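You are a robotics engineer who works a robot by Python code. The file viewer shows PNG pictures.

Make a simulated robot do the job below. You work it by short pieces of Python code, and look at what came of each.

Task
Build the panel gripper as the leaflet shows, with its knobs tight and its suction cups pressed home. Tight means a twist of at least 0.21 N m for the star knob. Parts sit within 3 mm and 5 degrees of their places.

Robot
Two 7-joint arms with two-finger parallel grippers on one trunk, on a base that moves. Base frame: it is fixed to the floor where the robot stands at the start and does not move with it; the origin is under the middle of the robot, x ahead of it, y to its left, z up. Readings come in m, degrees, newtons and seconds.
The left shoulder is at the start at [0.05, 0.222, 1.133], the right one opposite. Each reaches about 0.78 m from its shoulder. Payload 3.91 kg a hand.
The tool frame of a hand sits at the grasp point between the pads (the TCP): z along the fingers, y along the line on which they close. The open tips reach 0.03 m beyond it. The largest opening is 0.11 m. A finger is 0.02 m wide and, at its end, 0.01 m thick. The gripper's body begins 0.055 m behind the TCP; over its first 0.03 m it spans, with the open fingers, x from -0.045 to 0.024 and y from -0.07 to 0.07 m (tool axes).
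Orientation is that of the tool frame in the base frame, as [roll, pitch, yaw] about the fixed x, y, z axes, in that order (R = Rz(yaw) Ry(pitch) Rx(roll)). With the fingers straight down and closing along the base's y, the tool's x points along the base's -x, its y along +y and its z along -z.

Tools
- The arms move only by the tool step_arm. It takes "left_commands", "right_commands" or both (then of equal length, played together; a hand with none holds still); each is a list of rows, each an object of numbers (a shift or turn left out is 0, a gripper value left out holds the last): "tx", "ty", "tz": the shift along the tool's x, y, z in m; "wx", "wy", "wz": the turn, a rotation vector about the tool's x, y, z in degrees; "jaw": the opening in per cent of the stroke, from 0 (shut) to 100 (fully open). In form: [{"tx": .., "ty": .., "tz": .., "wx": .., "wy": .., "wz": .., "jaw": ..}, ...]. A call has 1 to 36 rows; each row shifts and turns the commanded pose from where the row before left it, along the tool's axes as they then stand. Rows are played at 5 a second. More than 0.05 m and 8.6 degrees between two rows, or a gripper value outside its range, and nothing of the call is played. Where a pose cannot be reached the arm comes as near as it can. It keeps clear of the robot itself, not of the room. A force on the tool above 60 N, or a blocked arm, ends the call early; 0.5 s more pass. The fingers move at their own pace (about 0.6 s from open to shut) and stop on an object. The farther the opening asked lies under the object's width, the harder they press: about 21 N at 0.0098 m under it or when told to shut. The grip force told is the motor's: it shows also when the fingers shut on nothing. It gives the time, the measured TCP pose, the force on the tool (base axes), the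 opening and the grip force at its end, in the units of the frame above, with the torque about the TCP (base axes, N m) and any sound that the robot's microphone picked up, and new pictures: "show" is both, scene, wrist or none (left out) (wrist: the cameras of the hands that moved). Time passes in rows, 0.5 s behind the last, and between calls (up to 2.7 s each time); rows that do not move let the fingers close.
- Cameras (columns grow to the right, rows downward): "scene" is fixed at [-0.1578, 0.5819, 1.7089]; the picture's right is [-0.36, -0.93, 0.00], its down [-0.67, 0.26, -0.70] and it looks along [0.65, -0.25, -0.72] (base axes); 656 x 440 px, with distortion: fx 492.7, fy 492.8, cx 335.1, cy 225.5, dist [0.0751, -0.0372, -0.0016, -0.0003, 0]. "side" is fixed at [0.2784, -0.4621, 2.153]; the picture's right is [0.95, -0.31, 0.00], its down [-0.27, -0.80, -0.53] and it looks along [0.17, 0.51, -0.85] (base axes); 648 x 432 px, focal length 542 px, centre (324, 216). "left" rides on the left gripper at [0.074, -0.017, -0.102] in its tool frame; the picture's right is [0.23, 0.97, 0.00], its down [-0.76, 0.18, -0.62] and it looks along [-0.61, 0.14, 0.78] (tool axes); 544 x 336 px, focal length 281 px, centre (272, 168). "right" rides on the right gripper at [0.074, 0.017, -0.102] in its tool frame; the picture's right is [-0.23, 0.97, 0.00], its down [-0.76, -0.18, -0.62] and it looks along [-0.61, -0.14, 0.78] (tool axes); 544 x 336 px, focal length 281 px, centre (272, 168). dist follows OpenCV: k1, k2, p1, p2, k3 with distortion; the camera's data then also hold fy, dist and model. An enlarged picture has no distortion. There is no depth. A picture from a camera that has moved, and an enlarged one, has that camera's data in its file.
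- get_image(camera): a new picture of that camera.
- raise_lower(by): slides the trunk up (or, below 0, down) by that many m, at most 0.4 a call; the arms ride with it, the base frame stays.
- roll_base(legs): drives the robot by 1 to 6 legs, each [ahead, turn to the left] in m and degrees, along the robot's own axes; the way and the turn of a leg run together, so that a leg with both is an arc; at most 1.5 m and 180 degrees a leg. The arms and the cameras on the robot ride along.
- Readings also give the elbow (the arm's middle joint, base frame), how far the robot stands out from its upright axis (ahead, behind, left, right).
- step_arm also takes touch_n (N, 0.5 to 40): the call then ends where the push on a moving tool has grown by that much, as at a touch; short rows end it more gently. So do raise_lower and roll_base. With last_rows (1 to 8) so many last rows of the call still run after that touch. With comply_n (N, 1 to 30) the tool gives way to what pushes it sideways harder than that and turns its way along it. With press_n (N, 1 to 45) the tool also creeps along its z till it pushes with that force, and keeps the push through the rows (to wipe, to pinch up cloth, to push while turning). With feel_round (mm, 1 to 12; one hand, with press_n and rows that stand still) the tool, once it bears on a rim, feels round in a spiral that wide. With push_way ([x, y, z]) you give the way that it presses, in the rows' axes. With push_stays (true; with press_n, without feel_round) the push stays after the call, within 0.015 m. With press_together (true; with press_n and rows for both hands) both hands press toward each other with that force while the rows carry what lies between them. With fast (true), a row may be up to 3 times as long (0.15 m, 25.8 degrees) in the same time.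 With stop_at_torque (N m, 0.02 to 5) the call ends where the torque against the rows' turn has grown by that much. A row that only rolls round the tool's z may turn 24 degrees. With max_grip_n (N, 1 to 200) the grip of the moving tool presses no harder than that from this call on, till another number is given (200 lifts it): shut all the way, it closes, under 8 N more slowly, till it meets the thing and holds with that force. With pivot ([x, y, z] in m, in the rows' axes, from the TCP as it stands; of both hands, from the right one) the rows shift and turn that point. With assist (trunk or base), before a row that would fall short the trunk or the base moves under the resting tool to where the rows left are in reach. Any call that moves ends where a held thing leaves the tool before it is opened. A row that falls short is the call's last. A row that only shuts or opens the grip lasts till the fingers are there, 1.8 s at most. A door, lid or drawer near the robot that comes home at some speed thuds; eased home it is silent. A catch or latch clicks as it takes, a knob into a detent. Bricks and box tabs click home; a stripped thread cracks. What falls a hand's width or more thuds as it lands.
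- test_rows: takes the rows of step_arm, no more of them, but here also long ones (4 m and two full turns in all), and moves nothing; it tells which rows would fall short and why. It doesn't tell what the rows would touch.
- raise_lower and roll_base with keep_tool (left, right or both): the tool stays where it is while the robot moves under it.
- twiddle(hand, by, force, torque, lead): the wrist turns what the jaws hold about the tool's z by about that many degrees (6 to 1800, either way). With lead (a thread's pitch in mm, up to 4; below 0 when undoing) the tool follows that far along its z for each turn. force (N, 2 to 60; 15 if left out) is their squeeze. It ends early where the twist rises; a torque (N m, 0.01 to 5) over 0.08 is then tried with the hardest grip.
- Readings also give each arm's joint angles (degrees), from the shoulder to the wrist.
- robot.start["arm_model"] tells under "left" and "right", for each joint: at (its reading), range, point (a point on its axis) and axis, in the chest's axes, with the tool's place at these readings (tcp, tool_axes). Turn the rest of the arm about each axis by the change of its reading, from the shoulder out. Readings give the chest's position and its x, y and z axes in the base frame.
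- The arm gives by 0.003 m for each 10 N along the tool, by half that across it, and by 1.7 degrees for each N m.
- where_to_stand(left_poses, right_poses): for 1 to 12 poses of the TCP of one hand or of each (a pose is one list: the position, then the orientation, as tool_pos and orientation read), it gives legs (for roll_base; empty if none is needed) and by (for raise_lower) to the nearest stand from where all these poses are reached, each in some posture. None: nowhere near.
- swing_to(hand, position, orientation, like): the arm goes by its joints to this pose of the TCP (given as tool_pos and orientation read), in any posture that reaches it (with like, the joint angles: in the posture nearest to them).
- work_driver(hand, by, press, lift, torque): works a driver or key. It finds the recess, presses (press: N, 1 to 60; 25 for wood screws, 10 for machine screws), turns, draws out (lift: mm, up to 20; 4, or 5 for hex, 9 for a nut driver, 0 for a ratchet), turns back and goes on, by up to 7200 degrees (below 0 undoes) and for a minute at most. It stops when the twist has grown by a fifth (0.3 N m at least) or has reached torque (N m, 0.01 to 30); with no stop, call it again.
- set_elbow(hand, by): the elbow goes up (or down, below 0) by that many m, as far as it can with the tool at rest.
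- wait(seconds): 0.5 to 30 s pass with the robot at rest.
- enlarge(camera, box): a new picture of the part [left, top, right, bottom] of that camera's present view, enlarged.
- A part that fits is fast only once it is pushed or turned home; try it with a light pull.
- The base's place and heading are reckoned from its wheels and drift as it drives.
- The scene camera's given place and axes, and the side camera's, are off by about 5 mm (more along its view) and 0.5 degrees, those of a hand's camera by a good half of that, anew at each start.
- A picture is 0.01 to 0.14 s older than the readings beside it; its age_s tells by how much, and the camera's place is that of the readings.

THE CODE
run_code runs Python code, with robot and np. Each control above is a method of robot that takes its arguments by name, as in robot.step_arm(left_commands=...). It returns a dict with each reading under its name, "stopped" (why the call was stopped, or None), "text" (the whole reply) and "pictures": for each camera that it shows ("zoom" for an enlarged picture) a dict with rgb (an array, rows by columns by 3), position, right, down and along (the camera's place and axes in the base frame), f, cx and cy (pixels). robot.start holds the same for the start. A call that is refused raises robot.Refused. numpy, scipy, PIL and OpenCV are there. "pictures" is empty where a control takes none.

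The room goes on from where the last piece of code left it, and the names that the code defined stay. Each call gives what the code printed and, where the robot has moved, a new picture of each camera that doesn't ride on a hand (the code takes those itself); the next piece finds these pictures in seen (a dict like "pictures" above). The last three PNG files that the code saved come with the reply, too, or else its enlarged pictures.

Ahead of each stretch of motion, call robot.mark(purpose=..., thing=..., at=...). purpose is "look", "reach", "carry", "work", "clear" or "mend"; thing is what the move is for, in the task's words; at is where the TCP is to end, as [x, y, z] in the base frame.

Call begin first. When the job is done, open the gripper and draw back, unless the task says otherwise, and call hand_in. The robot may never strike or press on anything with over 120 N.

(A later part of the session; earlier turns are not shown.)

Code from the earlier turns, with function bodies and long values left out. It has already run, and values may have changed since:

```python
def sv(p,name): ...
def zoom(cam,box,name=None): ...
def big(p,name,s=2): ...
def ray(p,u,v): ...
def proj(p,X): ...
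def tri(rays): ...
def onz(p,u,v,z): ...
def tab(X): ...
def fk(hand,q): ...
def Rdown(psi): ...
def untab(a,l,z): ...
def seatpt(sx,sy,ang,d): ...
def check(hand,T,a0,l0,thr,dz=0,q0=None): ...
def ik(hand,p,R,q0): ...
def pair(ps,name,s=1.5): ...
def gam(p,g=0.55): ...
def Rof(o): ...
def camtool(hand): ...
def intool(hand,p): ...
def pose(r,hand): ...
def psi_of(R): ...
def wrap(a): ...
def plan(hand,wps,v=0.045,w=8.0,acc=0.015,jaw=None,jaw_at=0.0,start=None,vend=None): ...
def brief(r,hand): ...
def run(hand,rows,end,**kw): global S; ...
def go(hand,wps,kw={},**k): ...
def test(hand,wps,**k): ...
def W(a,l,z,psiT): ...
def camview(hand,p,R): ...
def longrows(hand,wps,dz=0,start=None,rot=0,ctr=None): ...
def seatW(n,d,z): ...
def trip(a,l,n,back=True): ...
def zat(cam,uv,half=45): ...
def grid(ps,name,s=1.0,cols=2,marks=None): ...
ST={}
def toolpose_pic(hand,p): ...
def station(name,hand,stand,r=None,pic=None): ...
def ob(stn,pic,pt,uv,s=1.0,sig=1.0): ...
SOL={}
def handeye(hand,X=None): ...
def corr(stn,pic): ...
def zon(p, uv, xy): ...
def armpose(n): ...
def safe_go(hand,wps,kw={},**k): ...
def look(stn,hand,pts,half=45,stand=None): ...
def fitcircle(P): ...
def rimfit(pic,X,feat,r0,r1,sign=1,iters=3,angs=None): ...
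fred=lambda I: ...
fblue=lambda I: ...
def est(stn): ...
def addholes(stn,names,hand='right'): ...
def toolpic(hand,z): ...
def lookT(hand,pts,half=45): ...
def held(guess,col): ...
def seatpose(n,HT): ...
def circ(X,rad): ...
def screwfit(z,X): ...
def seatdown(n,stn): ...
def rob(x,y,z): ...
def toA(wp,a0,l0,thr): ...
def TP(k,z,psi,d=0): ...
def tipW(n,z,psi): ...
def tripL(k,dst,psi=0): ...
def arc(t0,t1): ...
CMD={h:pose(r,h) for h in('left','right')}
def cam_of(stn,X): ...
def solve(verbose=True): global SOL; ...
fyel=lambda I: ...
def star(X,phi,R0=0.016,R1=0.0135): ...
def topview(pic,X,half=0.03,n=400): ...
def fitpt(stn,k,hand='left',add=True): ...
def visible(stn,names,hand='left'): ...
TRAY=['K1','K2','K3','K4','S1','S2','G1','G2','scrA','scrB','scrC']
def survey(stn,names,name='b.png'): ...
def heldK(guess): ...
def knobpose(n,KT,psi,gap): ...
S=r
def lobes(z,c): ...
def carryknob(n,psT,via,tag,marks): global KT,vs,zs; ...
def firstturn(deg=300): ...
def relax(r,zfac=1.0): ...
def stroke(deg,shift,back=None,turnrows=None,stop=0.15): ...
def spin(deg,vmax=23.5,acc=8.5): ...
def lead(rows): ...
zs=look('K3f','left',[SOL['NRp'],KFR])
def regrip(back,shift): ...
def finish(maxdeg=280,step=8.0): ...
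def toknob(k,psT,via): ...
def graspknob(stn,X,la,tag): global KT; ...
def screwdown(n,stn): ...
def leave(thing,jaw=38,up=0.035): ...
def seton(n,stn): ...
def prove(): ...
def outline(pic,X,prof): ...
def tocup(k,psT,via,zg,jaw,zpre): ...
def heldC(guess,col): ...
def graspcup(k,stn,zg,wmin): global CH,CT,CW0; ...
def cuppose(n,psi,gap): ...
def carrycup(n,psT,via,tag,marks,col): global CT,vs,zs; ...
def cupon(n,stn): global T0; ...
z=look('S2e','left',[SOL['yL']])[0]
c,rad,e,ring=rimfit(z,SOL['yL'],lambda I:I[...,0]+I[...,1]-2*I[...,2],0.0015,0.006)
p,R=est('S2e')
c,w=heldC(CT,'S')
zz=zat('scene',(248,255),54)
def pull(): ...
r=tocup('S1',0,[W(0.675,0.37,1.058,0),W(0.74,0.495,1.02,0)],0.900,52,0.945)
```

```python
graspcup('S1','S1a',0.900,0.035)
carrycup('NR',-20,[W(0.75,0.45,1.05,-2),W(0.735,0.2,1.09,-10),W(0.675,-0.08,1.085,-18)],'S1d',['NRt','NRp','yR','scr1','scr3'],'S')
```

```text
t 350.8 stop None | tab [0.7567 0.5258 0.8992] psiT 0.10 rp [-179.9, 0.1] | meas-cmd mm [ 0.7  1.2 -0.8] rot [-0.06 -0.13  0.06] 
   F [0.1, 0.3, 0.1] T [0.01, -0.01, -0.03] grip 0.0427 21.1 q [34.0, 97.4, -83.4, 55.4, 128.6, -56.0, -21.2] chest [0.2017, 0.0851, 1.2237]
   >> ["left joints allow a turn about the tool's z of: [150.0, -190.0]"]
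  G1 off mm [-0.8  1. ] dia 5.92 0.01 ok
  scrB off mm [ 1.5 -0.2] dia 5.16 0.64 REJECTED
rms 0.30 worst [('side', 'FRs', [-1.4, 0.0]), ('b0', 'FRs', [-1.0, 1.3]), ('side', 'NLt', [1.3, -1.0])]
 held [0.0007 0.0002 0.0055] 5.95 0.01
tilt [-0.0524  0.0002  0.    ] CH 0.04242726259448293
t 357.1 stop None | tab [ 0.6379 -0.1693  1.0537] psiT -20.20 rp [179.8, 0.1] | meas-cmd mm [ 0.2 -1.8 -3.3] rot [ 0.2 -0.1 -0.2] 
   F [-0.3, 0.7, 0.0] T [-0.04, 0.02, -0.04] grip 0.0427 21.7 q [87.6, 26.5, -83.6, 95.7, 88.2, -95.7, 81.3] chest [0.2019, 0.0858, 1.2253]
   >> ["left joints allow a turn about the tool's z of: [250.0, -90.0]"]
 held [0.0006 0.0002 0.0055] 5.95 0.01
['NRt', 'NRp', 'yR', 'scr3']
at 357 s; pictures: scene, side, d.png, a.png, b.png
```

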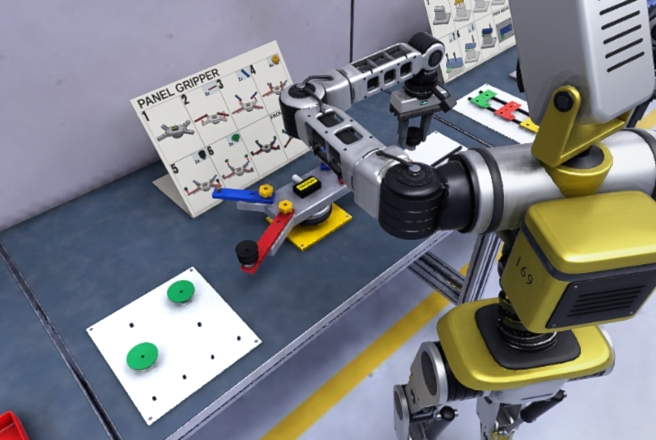

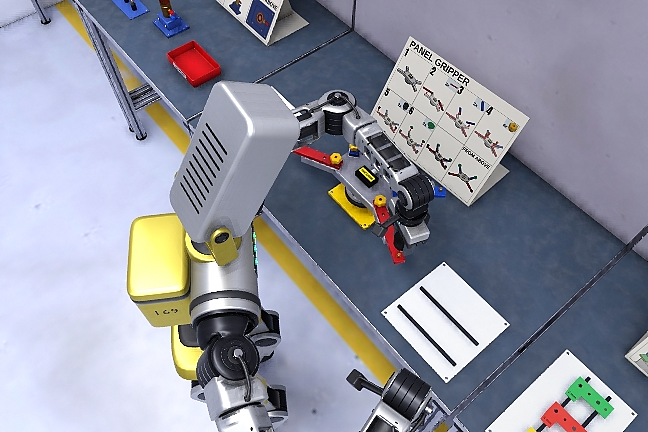

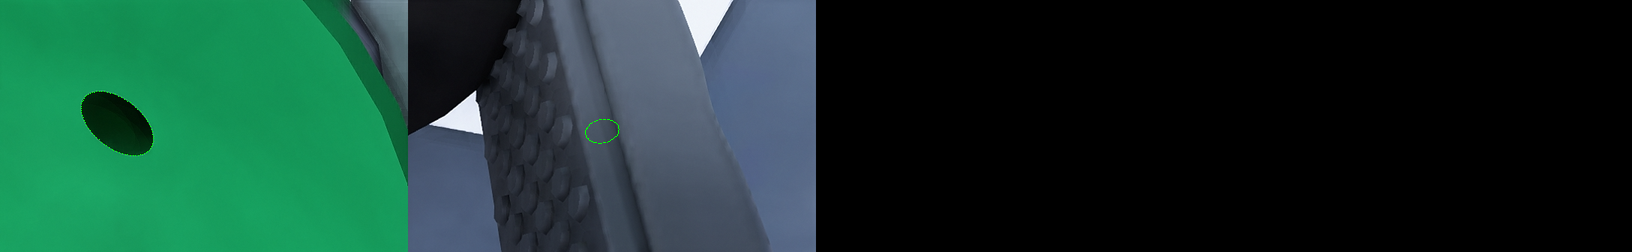

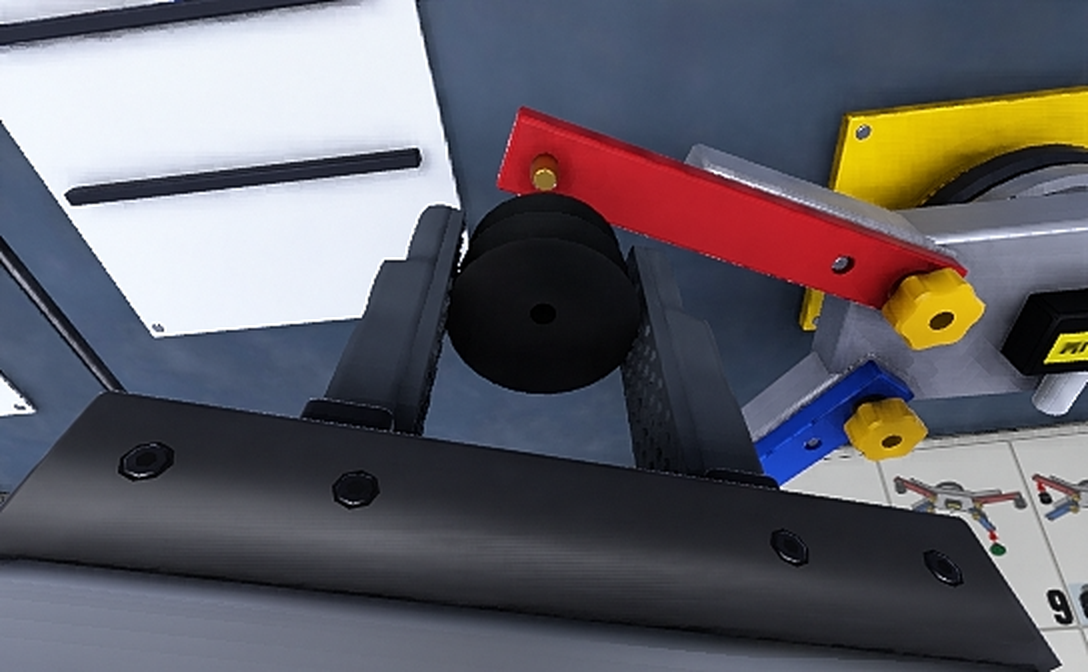

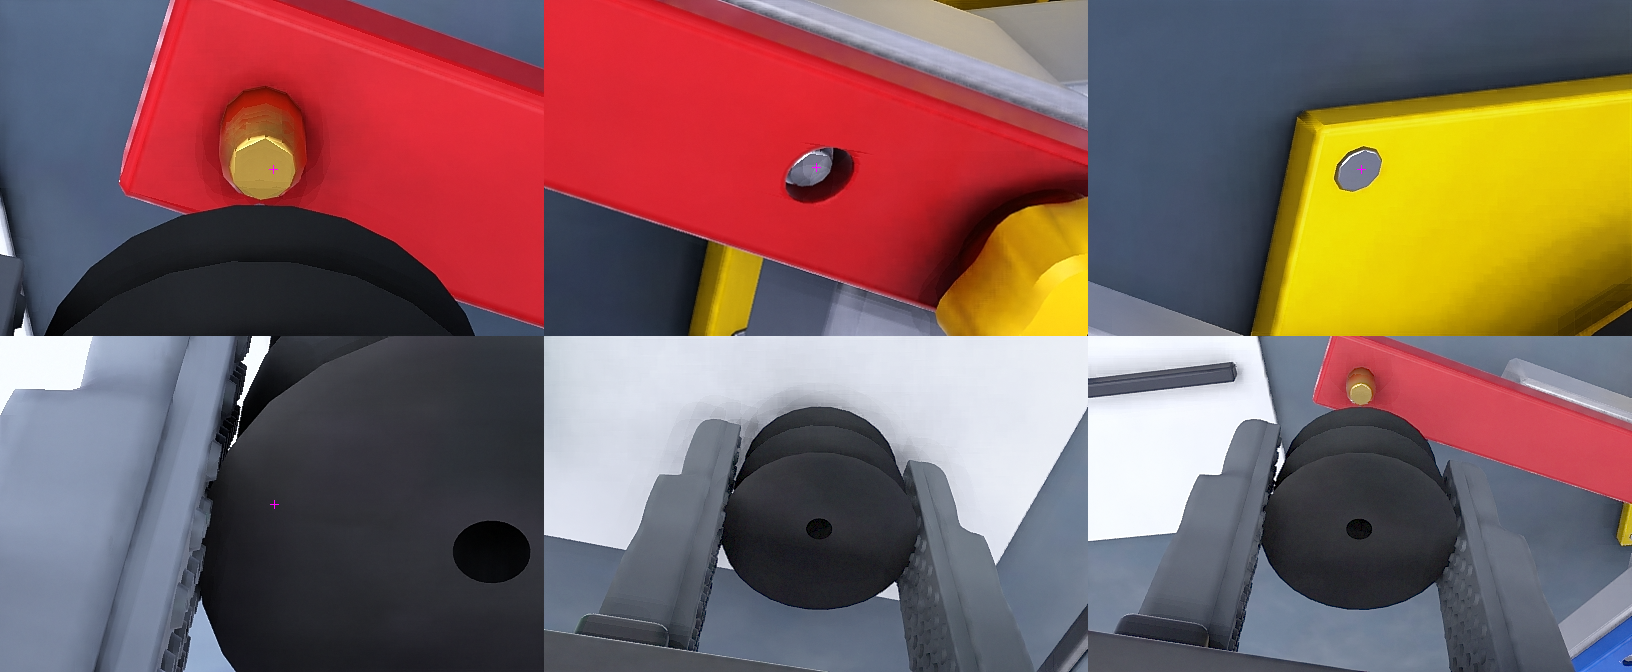

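```python
ob('S1d',zs[1],'NRp',(811-544,168),1,2.5);ob('S1d',zs[2],'yR',(1358-1088,169),1,1.3)
z=look('S1d','left',[SOL['scr2']])[0];c,rad,e,ring=screwfit(z,SOL['scr2']);print(rad,e)
if e<0.13 and 0.0035<rad<0.0043: ob('S1d',z,'scr2',proj(z,c),1,2)
def cupon(n,stn,pic,uv):
    global T0
    solve(0);p,R=est(stn);CMD['left']=(p,R)
    X=onz(corr(stn,pic),uv[0],uv[1],0.9726);print('pin moved mm',(X-SOL[n+'t'])*1000);SOL[n+'t']=X
    ps=psi_of(R);t=cuppose(n,ps,0);T0=t;print('corr',(t-p)*1000)
    rows,end=plan('left',[(t+[0,0,0.015],ps),(t+[0,0,0.003],ps)],v=0.012,acc=0.006)
    r=run('left',rows,end)
    rows,end=plan('left',[(t-[0,0,0.012],ps)],v=0.0025,acc=0.0025)
    r=run('left',rows,end,touch_n=5)
    sunk=(t[2]-r['left_tool_pos'][2])*1000;print('sunk',sunk)
    return r,sunk
r,sunk=cupon('NR','S1d',zs[0],(262,170))
assert sunk>8.5
robot.mark(purpose='work',thing='suction cup',at=[float(x) for x in T0-[0,0,0.012]])
r=run('left',[dict(tz=0.0015)]*5+[{}],None)
if 'snap' in r['text']: print(pull())
big(station('S1f','left','B',S),'a.png')
c,w=heldC(CT,'S')
zz=zat('side',(400,245),54);grid([gam(w),gam(zz,0.8)],'b.png',1.25)
```

```text
0.003915833327250303 0.10268246686123651
rms 0.30 worst [('side', 'FRs', [-1.4, 0.0]), ('b0', 'FRs', [-1.0, 1.3]), ('side', 'NLt', [1.3, -0.9])]
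pin moved mm [ 0.5395 -0.4484 -0.5628]
corr [  0.7614   0.815  -34.5164]
t 358.2 stop None | tab [ 0.6388 -0.1669  1.0213] psiT -20.20 rp [179.9, 0.1] | meas-cmd mm [-0.3  1.4 -2.2] rot [ 0.1  -0.1   0.03] 
   F [-0.7, 0.0, -0.1] T [-0.02, -0.01, 0.0] grip 0.0427 21.2 q [84.7, 27.0, -86.0, 96.0, 85.3, -92.1, 80.9] chest [0.203, 0.0857, 1.2281]
   >> ["left joints allow a turn about the tool's z of: [250.0, -90.0]"]
t 359.9 stop None | tab [ 0.6377 -0.1679  1.0079] psiT -20.20 rp [179.9, 0.2] | meas-cmd mm [-1.  -0.  -0.6] rot [ 0.1  -0.2   0.03] 
   F [1.2, 0.4, 2.9] T [0.03, 0.02, 0.0] grip 0.0427 21.2 q [83.3, 26.8, -86.7, 95.6, 83.9, -90.9, 80.8] chest [0.2028, 0.0857, 1.2282]
   >> ["left joints allow a turn about the tool's z of: [250.0, -90.0]"]
sunk 12.591442035248201
t 361.2 stop None | tab [ 0.6377 -0.1683  1.0088] psiT -20.20 rp [-179.8, 0.2] | meas-cmd mm [-0.8 -0.4  0.3] rot [-0.2  -0.2   0.03] 
   F [-0.1, 0.0, 13.7] T [-0.03, 0.09, -0.01] grip 0.0427 21.1 q [83.0, 27.0, -86.6, 95.7, 83.6, -90.6, 80.7] chest [0.2006, 0.0845, 1.2276]
   >> ["left joints allow a turn about the tool's z of: [250.0, -90.0]", 'heard: snap']
t 362.3 stop None | tab [ 0.6377 -0.1683  1.0088] psiT -20.20 rp [-179.9, 0.2] | meas-cmd mm [0. 0. 0.] rot [0.1 0.  0. ] 
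   F [3.3, 0.3, 1.7] T [-0.08, -0.04, -0.02] grip 0.0427 20.6 q [83.0, 27.0, -86.6, 95.9, 83.6, -90.7, 80.9] chest [0.2029, 0.0854, 1.2287]
   >> ["left joints allow a turn about the tool's z of: [250.0, -90.0]"]
1.7
 held [0.0007 0.0002 0.0055] 5.94 0.01
at 362 s; pictures: scene, side, a.png, b.png
```

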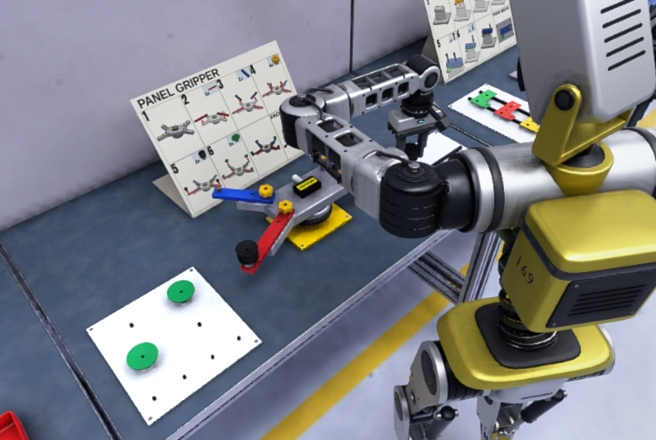

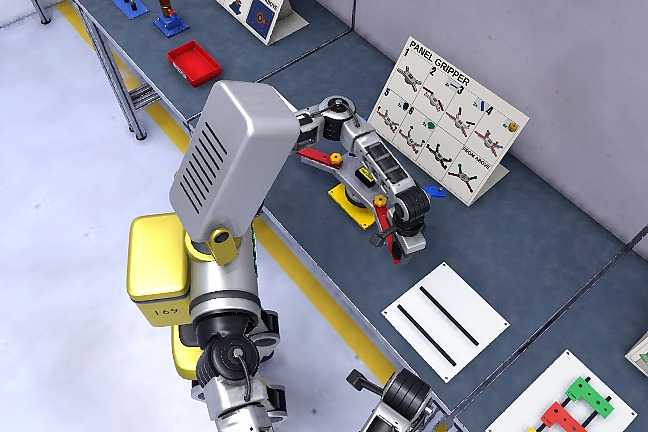

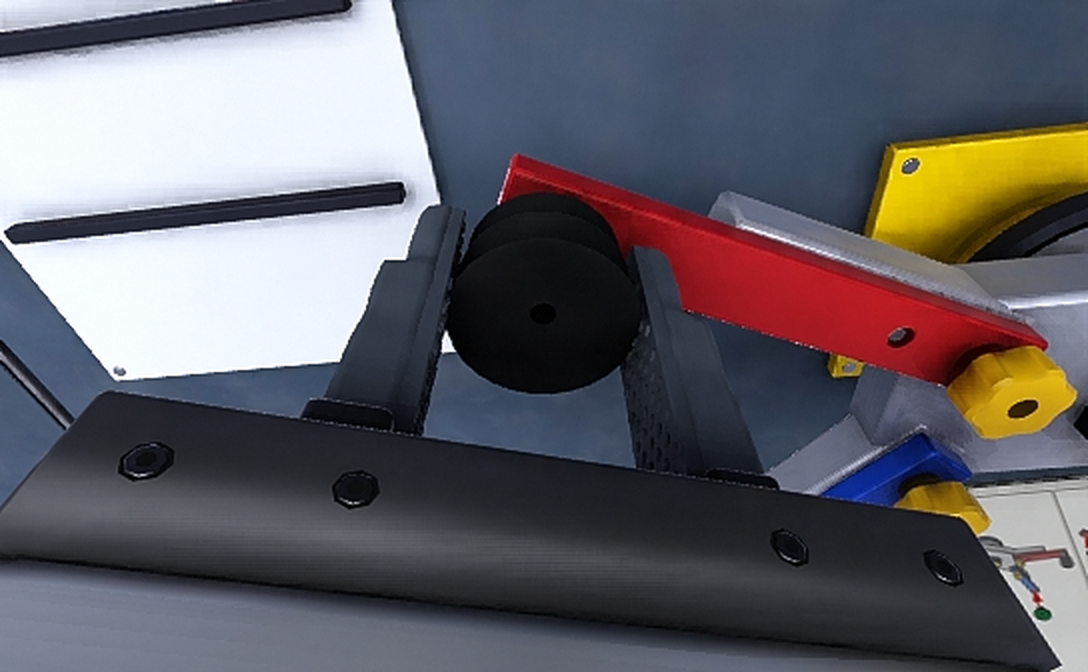

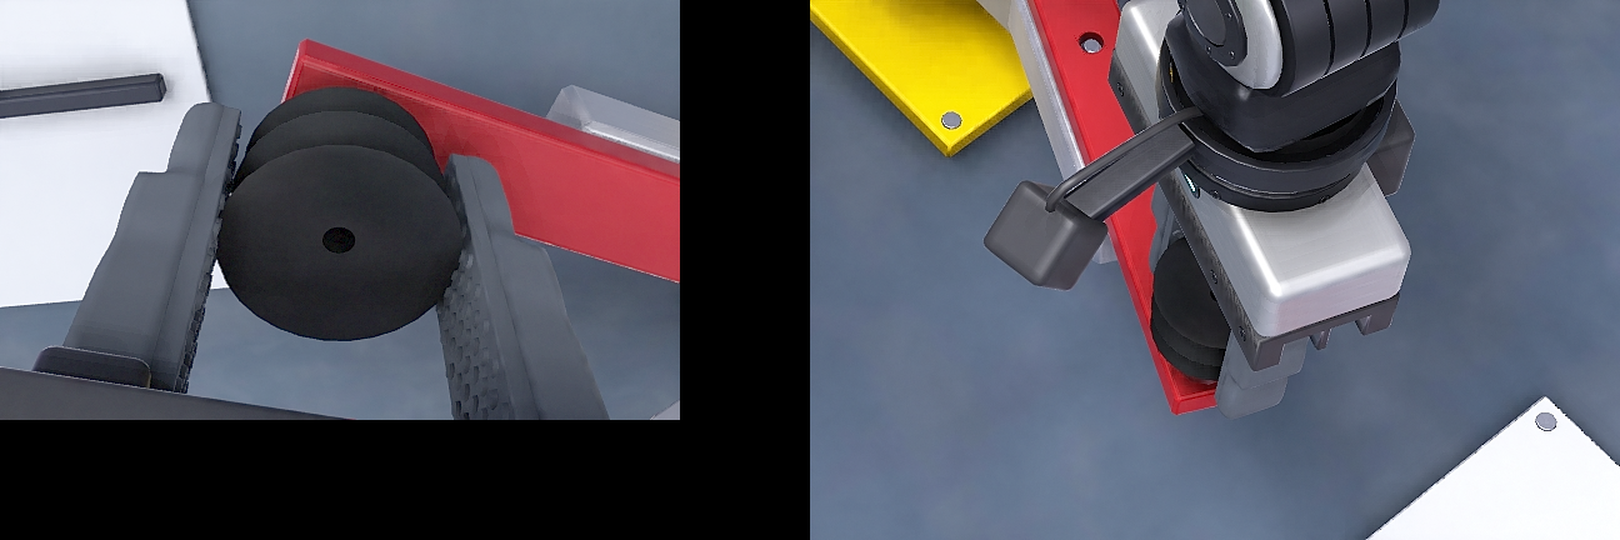

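```python
r=run('left',[dict(tz=-0.0015),dict(tz=-0.0015),{},{}],None)
assert r['left_wrist_force'][2]<-2.0
leave('suction cup',jaw=62,up=0.045)
r=tocup('G2',-15,[W(0.67,-0.09,1.07,-20),W(0.735,0.17,1.085,-18),W(0.71,0.42,1.06,-16),W(0.668,0.53,1.0,-15)],0.899,62,0.932)
res=survey('G2a',TRAY);solve(0)
print(tab(est('G2a')[0]),tab(SOL['G2']))
big(zat('side',(400,245),54),'c.png')
```

```text
t 363.2 stop None | tab [ 0.6377 -0.1683  1.0088] psiT -20.20 rp [-179.9, 0.1] | meas-cmd mm [0. 0. 0.] rot [-0.   0.1 -0. ] 
   F [3.2, -0.1, -3.8] T [-0.16, -0.07, 0.04] grip 0.0427 21.1 q [83.0, 27.0, -86.5, 95.9, 83.7, -90.8, 80.9] chest [0.2034, 0.0854, 1.2287]
   >> ["left joints allow a turn about the tool's z of: [250.0, -90.0]"]
t 365.1 stop None | tab [ 0.6385 -0.1655  1.0554] psiT -20.20 rp [-179.8, 0.1] | meas-cmd mm [-0.2  2.8  1.6] rot [-0.1 -0.  -0. ] 
   F [0.7, -0.9, -0.1] T [0.03, 0.01, -0.02] grip 0.0683 0.0 q [87.0, 27.4, -83.0, 96.6, 87.9, -95.7, 81.2] chest [0.2026, 0.0855, 1.2287]
   >> ["left joints allow a turn about the tool's z of: [250.0, -90.0]"]
t 369.8 stop None | tab [0.6591 0.542  0.9327] psiT -15.20 rp [-180.0, 0.2] | meas-cmd mm [-0.5 -2.4  0.7] rot [ 0.02 -0.2  -0.2 ] 
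   F [0.6, 0.1, 0.7] T [0.01, 0.02, 0.01] grip 0.0683 0.0 q [92.4, 123.1, -110.4, 78.4, 92.5, -71.6, -27.6] chest [0.2019, 0.0858, 1.2249]
   >> ["left joints allow a turn about the tool's z of: [140.0, -200.0]"]
  G2 off mm [ 0.6 -0.5] dia 5.95 0.01 ok
  scrB off mm [ 1.  -0.5] dia 8.0 0.1 REJECTED
rms 0.30 worst [('side', 'FRs', [-1.4, 0.0]), ('b0', 'FRs', [-1.0, 1.3]), ('side', 'NLt', [1.3, -1.0])]
[0.6592 0.5423 0.9335] [0.6605 0.544  0.8791]
at 370 s; pictures: scene, side, a.png, b.png, c.png
```

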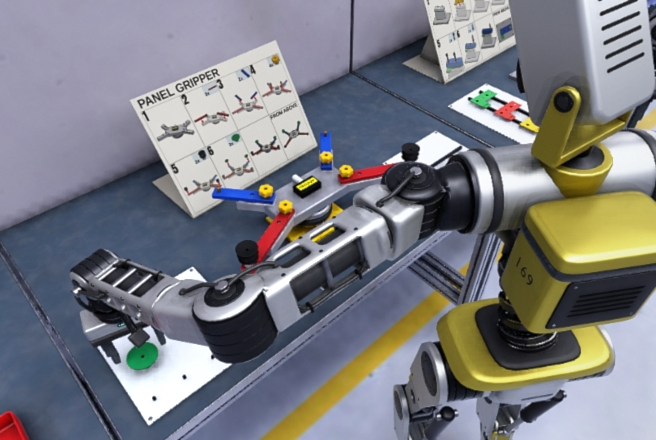

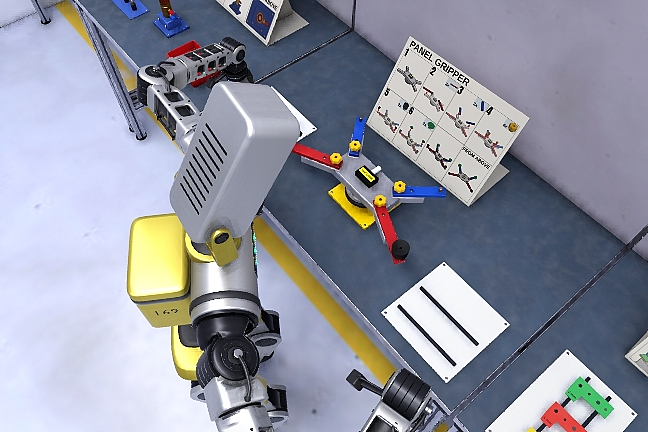

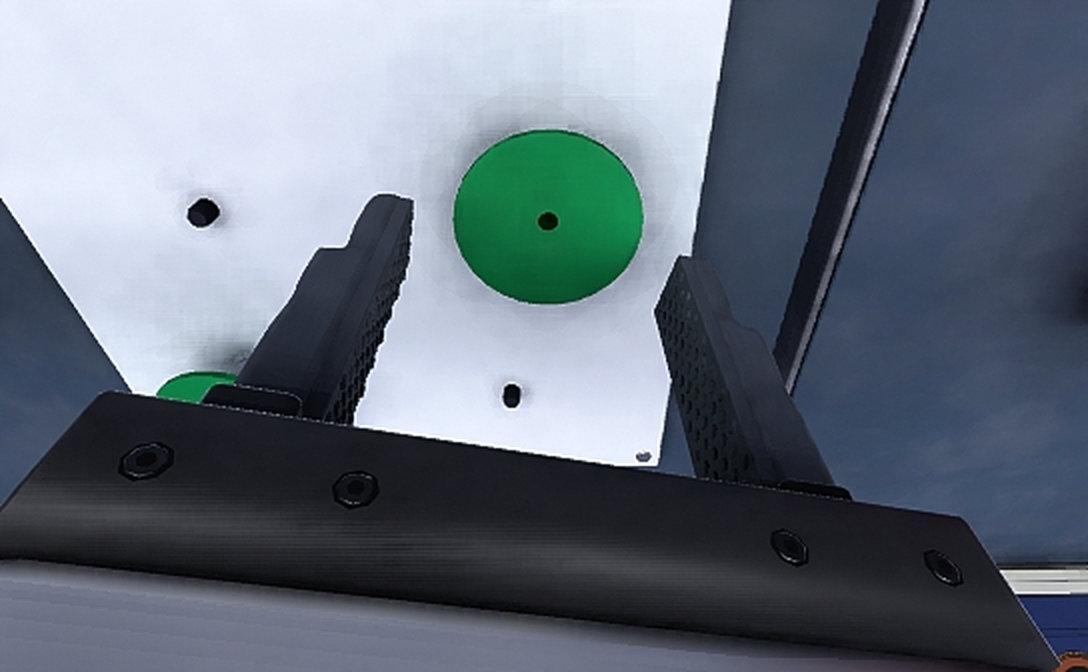

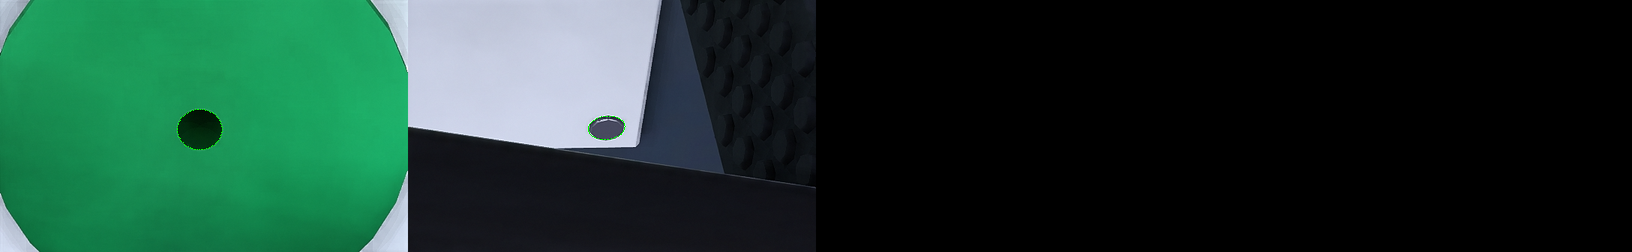

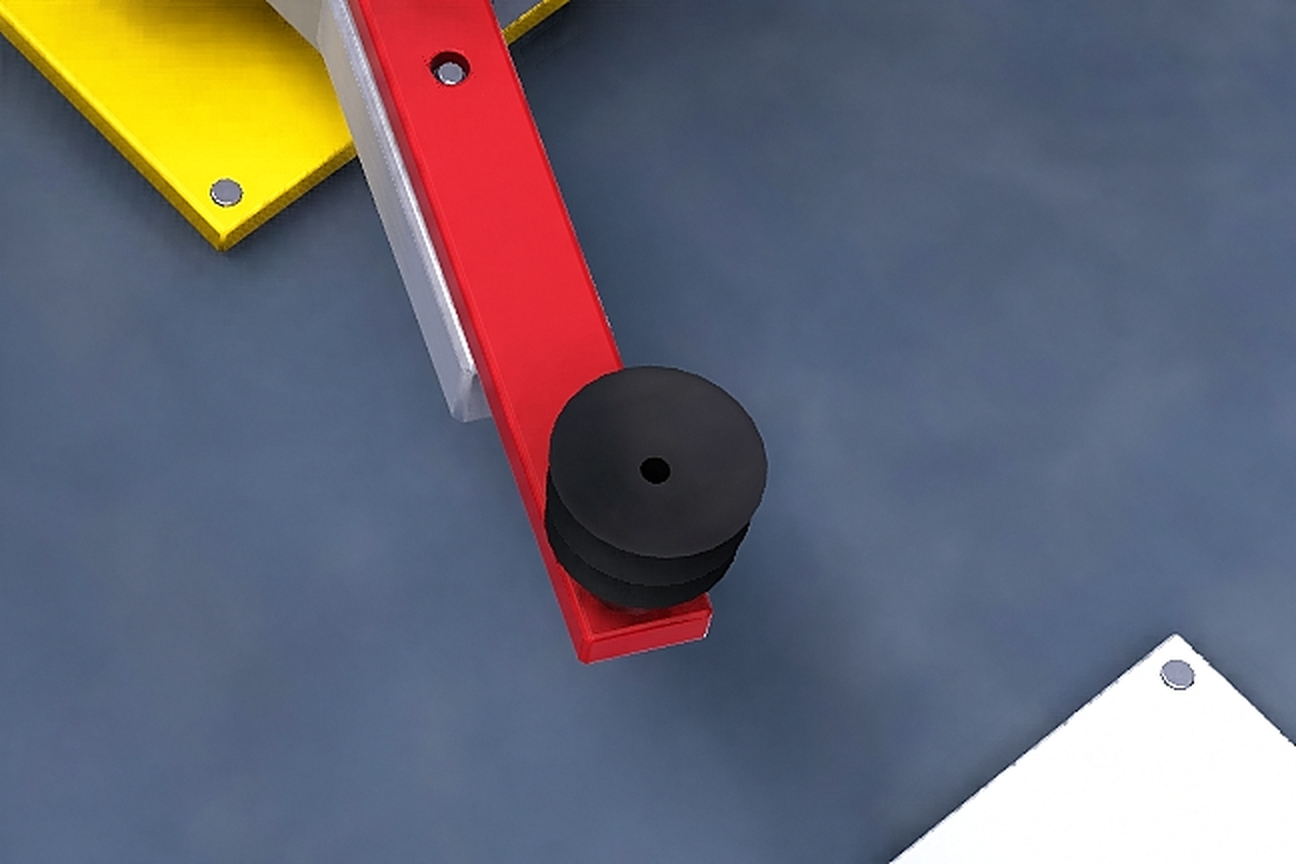

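```python
graspcup('G2','G2a',0.899,0.05)
carrycup('FR',-15,[W(0.70,0.48,1.03,-15),W(0.765,0.28,1.075,-15),W(0.835,0.0,1.07,-15)],'G2d',['FRt','FRp','scr3','scr2'],'G')
```

```text
t 371.8 stop None | tab [0.6634 0.5439 0.8989] psiT -15.20 rp [179.7, -0.4] | meas-cmd mm [ 2.7  1.  -0.1] rot [0.26 0.43 0.02] 
   F [-0.1, 0.7, 0.2] T [0.01, -0.01, 0.02] grip 0.0543 20.7 q [95.2, 120.4, -118.4, 74.8, 93.5, -66.4, -28.3] chest [0.2019, 0.0858, 1.2249]
   >> ["left joints allow a turn about the tool's z of: [140.0, -200.0]"]
rms 0.30 worst [('side', 'FRs', [-1.4, 0.0]), ('b0', 'FRs', [-1.0, 1.3]), ('side', 'NLt', [1.3, -1.0])]
 held [0.001  0.0002 0.021 ] 5.98 0.011
tilt [ 0.2351  0.4421 -0.001 ] CH 0.026371891222637722
t 376.5 stop None | tab [ 0.8633 -0.0951  1.057 ] psiT -14.60 rp [-179.8, 0.2] | meas-cmd mm [-0.2  2.9  1.2] rot [-0.18 -0.22  0.4 ] 
   F [0.7, -0.3, -0.5] T [-0.01, 0.04, 0.04] grip 0.0543 20.5 q [89.1, 28.4, -82.3, 49.6, 84.7, -94.7, 38.8] chest [0.2014, 0.0854, 1.2252]
   >> ["left joints allow a turn about the tool's z of: [210.0, -130.0]"]
 held [0.0009 0.0002 0.021 ] 5.98 0.01
['FRt']
at 376 s; pictures: scene, side, a.png, b.png
```

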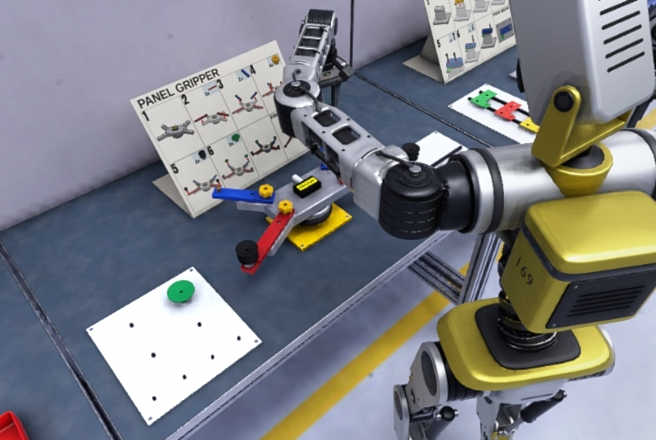

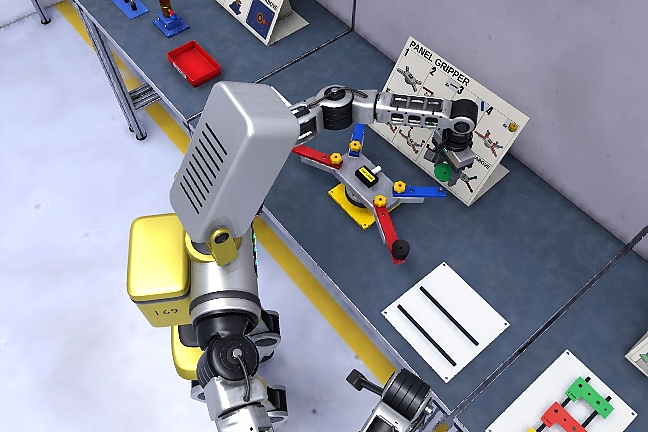

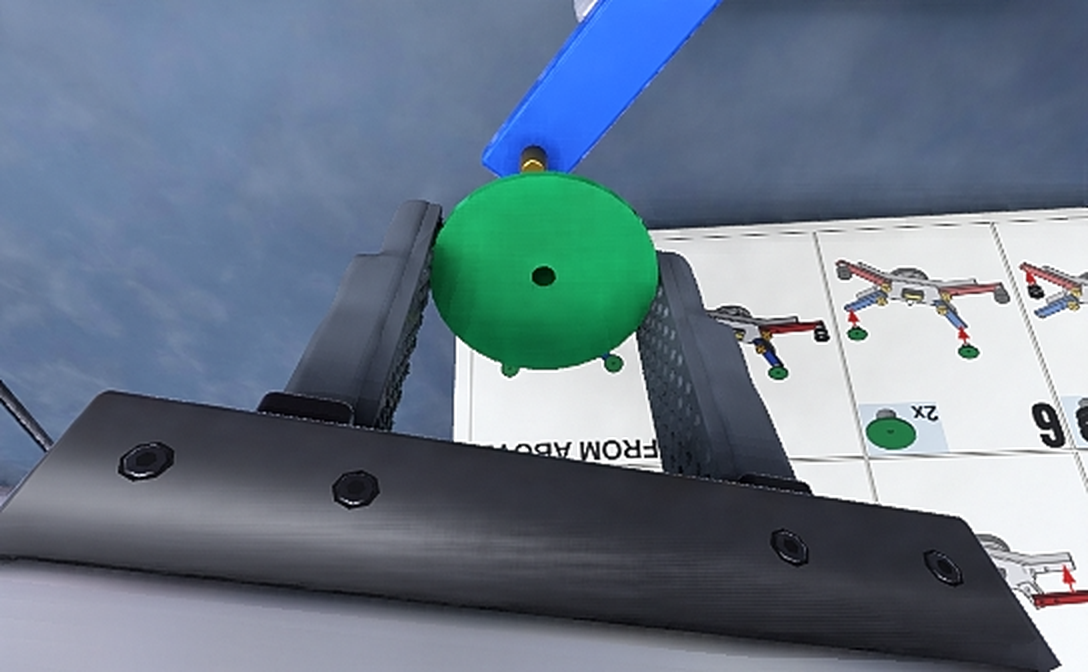

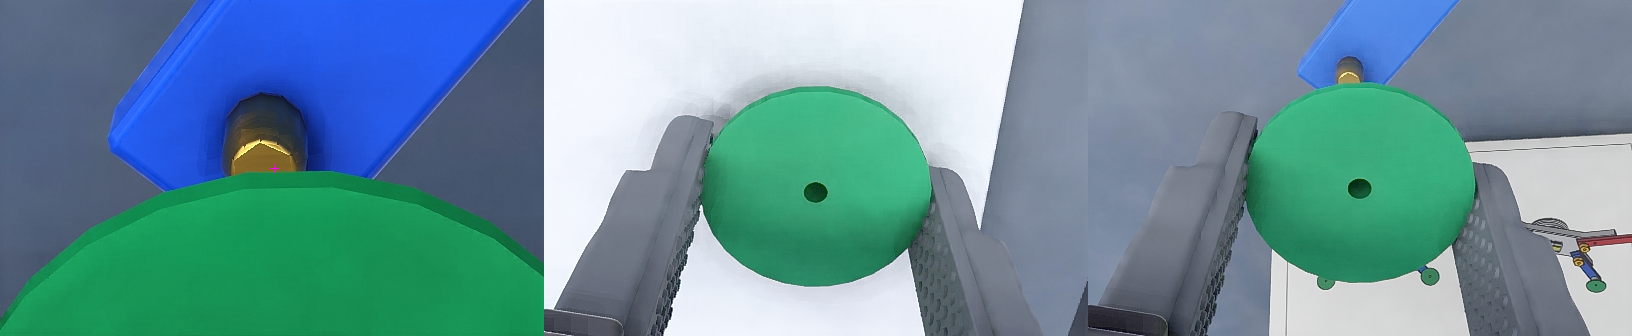

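```python
r,sunk=cupon('FR','G2d',zs[0],(263,175.5))
def presshome():
    robot.mark(purpose='work',thing='suction cup',at=[float(x) for x in T0-[0,0,0.012]])
    r=run('left',[dict(tz=0.0015)]*5+[{}],None)
    if 'snap' in r['text']:
        F=r['left_wrist_force'][2];k=0.0075/max(F,10);d=k*(F+3.5)
        r=run('left',[dict(tz=-d*0.45),dict(tz=-d*0.35),dict(tz=-d*0.2),{},{}],None);print('pull',r['left_wrist_force'][2])
if sunk>8.5: presshome()
big(station('G2f','left','B',S),'a.png')
c,w=heldC(CT,'G')
zz=zat('side',(438,188),54);grid([gam(w),gam(zz,0.8)],'b.png',1.25)
```

```text
rms 0.30 worst [('side', 'FRs', [-1.4, 0.0]), ('b0', 'FRs', [-1.0, 1.3]), ('side', 'NLt', [1.3, -1.0])]
pin moved mm [ 1.1964 -0.929   0.1553]
corr [  1.2809  -3.9168 -38.6074]
t 377.7 stop None | tab [ 0.865  -0.0982  1.021 ] psiT -14.60 rp [-179.7, 0.0] | meas-cmd mm [ 1.4  1.5 -2. ] rot [-0.3  -0.03  0.04] 
   F [-0.1, 0.1, -0.7] T [-0.01, -0.01, 0.01] grip 0.0543 20.8 q [85.6, 27.5, -83.8, 48.4, 84.4, -90.3, 38.6] chest [0.2027, 0.0863, 1.2289]
   >> ["left joints allow a turn about the tool's z of: [210.0, -130.0]"]
t 380.0 stop stopped in row 7 (left hand): the force on the tool changed by as much as was asked; the commanded pose now lies on the row's line, as far along as the tool got | tab [ 0.862  -0.098   1.0079] psiT -14.50 rp [179.8, -0.1] | meas-cmd mm [-1.5  0.6 -0.1] rot [0.19 0.12 0.14] 
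   F [0.7, 0.7, 0.5] T [0.03, 0.03, -0.01] grip 0.0543 21.3 q [84.3, 27.0, -83.9, 47.8, 83.7, -89.4, 38.6] chest [0.2026, 0.0864, 1.2289]
   >> ["left joints allow a turn about the tool's z of: [210.0, -130.0]", "stopped in row 7 (left hand): the force on the tool changed by as much as was asked; the commanded pose now lies on the row's line, as far along as the tool got"]
sunk 12.081680506180303
t 381.2 stop None | tab [ 0.8626 -0.0983  1.0065] psiT -14.50 rp [179.7, -0.1] | meas-cmd mm [ 0.7  0.  -1.4] rot [ 0.1   0.01 -0.  ] 
   F [-2.1, 2.2, 12.7] T [0.11, 0.17, -0.01] grip 0.0543 20.9 q [84.1, 26.6, -83.7, 47.0, 83.5, -89.3, 38.2] chest [0.2009, 0.0852, 1.2288]
   >> ["left joints allow a turn about the tool's z of: [210.0, -130.0]", 'heard: snap']
t 382.3 stop None | tab [ 0.8627 -0.0983  1.0065] psiT -14.50 rp [179.7, -0.2] | meas-cmd mm [0.1 0.  0. ] rot [-0.01  0.1  -0.  ] 
   F [-2.0, 1.5, -3.8] T [0.0, -0.03, 0.0] grip 0.0543 20.9 q [84.1, 27.0, -83.6, 47.8, 83.4, -89.5, 38.6] chest [0.202, 0.0843, 1.2289]
   >> ["left joints allow a turn about the tool's z of: [210.0, -130.0]"]
pull -3.8
 held [0.0009 0.0002 0.021 ] 5.97 0.01
at 382 s; pictures: scene, side, a.png, b.png
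```

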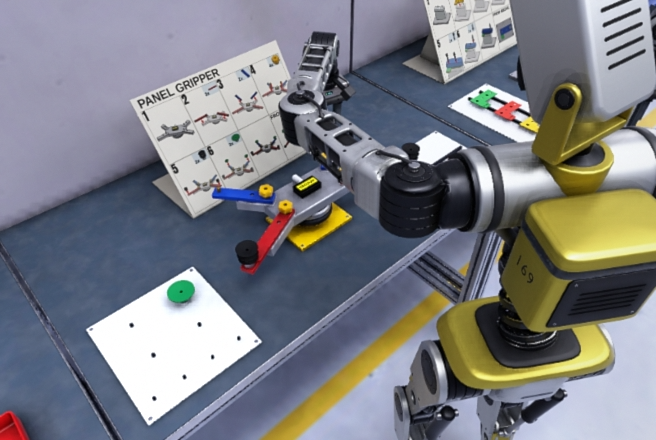

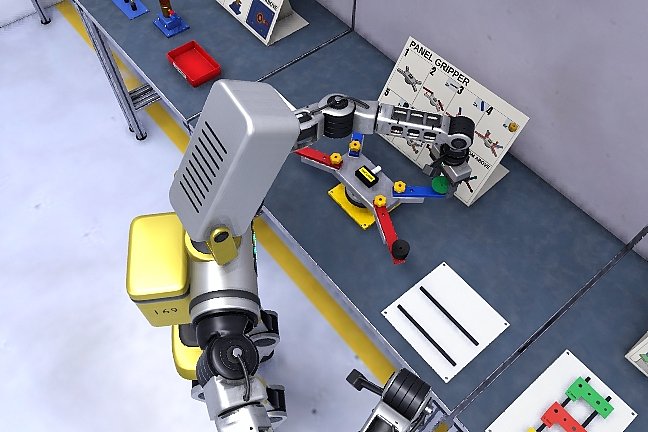

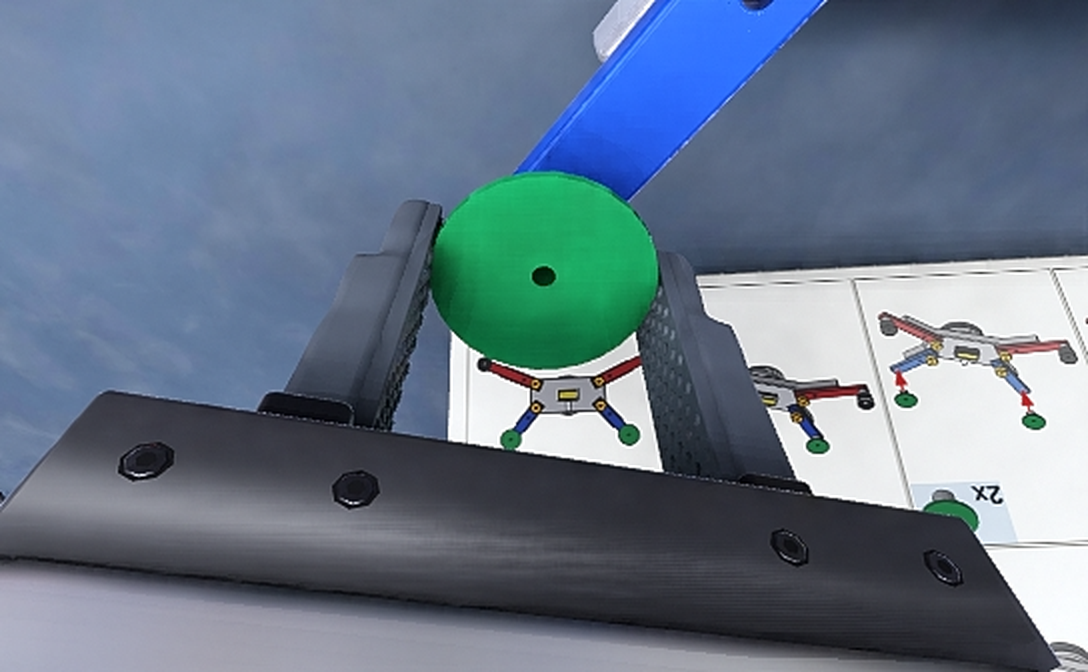

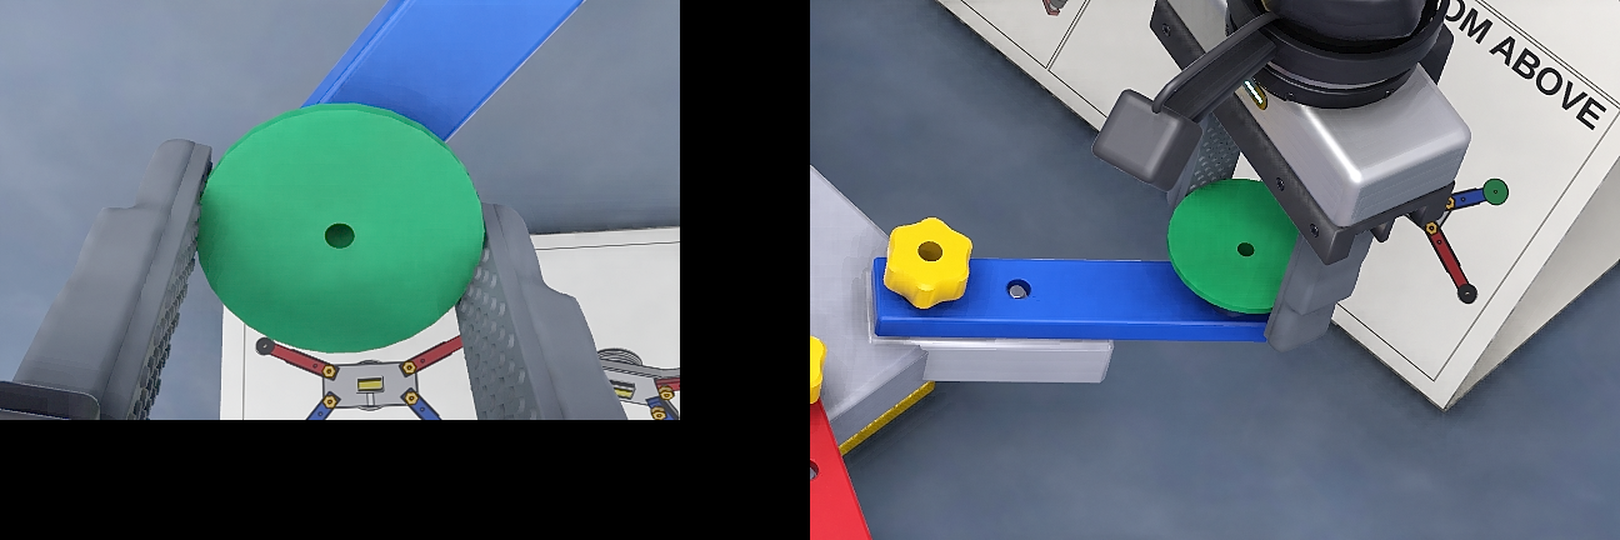

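```python
leave('suction cup',jaw=62,up=0.035)
r=tocup('G1',-15,[W(0.845,-0.02,1.055,-15),W(0.785,0.24,1.06,-15),W(0.75,0.395,1.01,-15)],0.899,62,0.932)
res=survey('G1a',TRAY);solve(0)
print(tab(est('G1a')[0]),tab(SOL['G1']))
```

```text
t 383.8 stop None | tab [ 0.8632 -0.1     1.0455] psiT -14.80 rp [179.8, -0.1] | meas-cmd mm [ 1.  -1.2  4. ] rot [-0.09 -0.11 -0.3 ] 
   F [0.1, -0.2, -0.6] T [-0.01, -0.04, 0.01] grip 0.0682 0.1 q [87.5, 26.9, -82.2, 47.8, 83.7, -93.7, 38.2] chest [0.2019, 0.084, 1.2289]
   >> ["left joints allow a turn about the tool's z of: [210.0, -130.0]"]
t 387.7 stop None | tab [0.7411 0.4158 0.9278] psiT -14.90 rp [-180.0, -0.1] | meas-cmd mm [-2.1 -0.7 -4.2] rot [-0.01  0.1   0.1 ] 
   F [0.6, 0.3, -0.5] T [0.0, 0.02, 0.07] grip 0.0682 0.0 q [77.1, 106.3, -103.3, 86.7, 95.7, -64.7, -3.7] chest [0.2017, 0.0851, 1.2298]
   >> ["left joints allow a turn about the tool's z of: [160.0, -170.0]"]
  G1 off mm [-0.2  0.2] dia 5.95 0.011 ok
  scrA off mm [-0.1  0.2] dia 7.81 0.06 ok
  scrB off mm [-0.1  0.3] dia 7.98 0.119 REJECTED
rms 0.30 worst [('side', 'FRs', [-1.4, 0.0]), ('b0', 'FRs', [-1.0, 1.3]), ('side', 'NLt', [1.3, -1.0])]
[0.7417 0.415  0.929 ] [0.7432 0.4157 0.8788]
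at 388 s; pictures: scene, side, a.png, b.png
```

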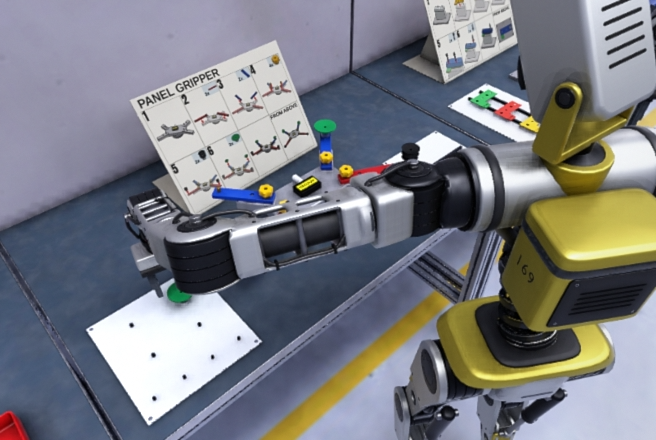

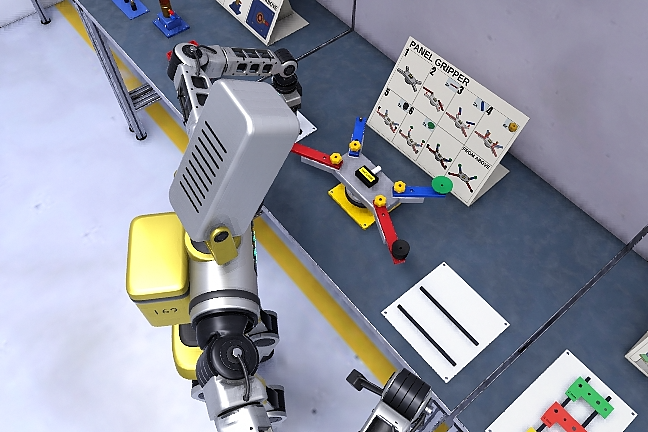

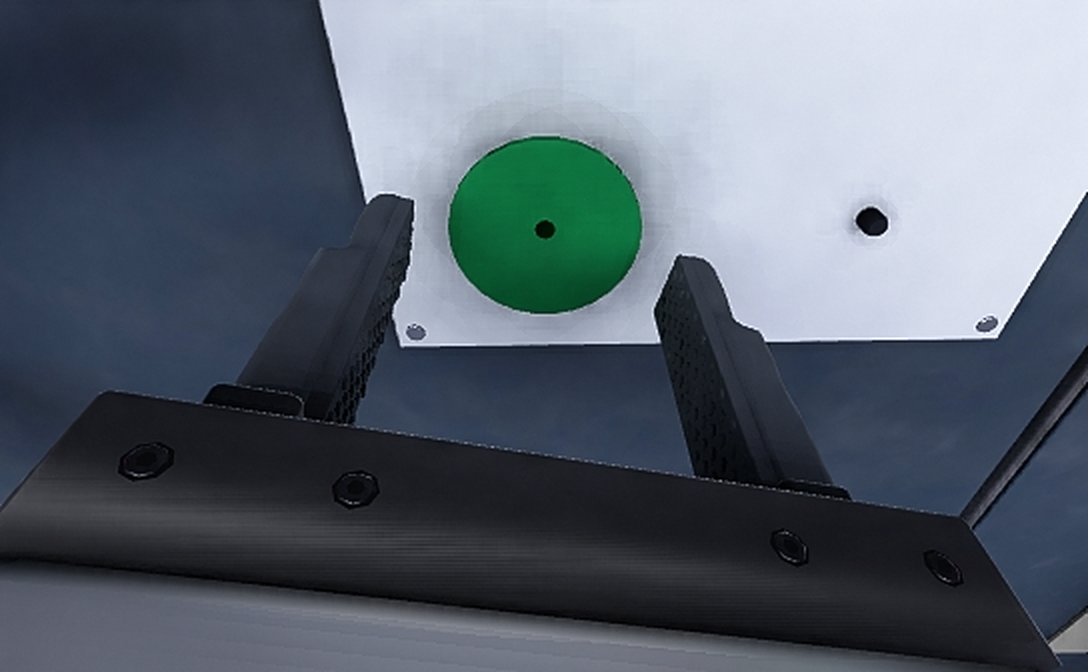

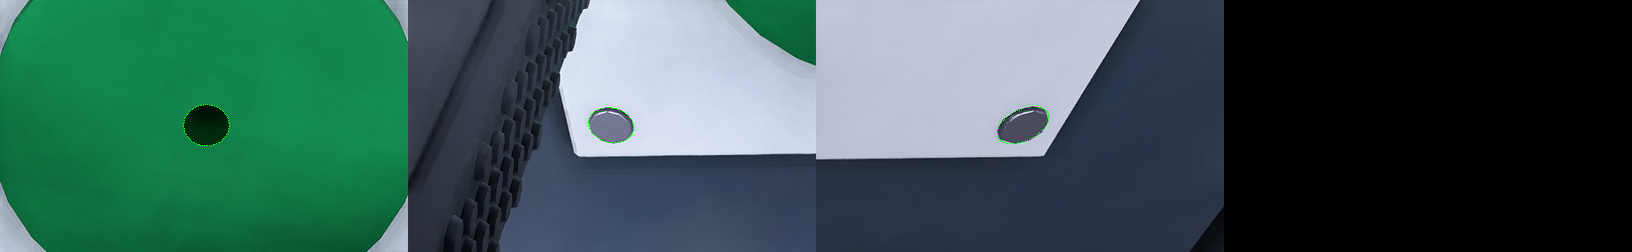

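```python
graspcup('G1','G1a',0.899,0.05)
carrycup('FL',-35,[W(0.775,0.37,1.04,-22)],'G1d',['FLt','FLp','FRp'],'G')
```

```text
t 389.7 stop None | tab [0.7438 0.4165 0.8982] psiT -14.90 rp [-180.0, 0.4] | meas-cmd mm [ 0.3  0.9 -0.8] rot [ 0.04 -0.4  -0.03] 
   F [-1.1, -0.4, -0.2] T [-0.01, 0.0, 0.01] grip 0.0539 21.4 q [76.6, 104.1, -107.6, 84.5, 97.0, -59.5, -4.4] chest [0.2012, 0.086, 1.2243]
   >> ["left joints allow a turn about the tool's z of: [160.0, -170.0]"]
  scrA off mm [0.3 1. ] dia 6.0 0.185 REJECTED
  scrB off mm [ 0. -0.] dia 8.18 0.143 REJECTED
rms 0.30 worst [('side', 'FRs', [-1.4, 0.0]), ('b0', 'FRs', [-1.0, 1.3]), ('side', 'NLt', [1.3, -1.0])]
 held [0.0009 0.0002 0.0211] 5.97 0.01
tilt [ 0.0108 -0.4242 -0.0001] CH 0.026131759688334588
t 392.3 stop None | tab [0.8693 0.2226 1.0551] psiT -35.00 rp [179.8, -0.3] | meas-cmd mm [ 2.4 -0.1 -0.7] rot [ 0.27  0.24 -0.  ] 
   F [1.0, 0.3, 0.5] T [-0.01, -0.01, -0.01] grip 0.0539 21.3 q [82.5, 74.6, -76.1, 73.5, 85.9, -96.1, -4.0] chest [0.2013, 0.0862, 1.2247]
   >> ["left joints allow a turn about the tool's z of: [160.0, -170.0]"]
 held [0.0009 0.0002 0.0211] 5.96 0.01
['FLt', 'FLp']
at 392 s; pictures: scene, side, d.png, a.png, b.png
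```

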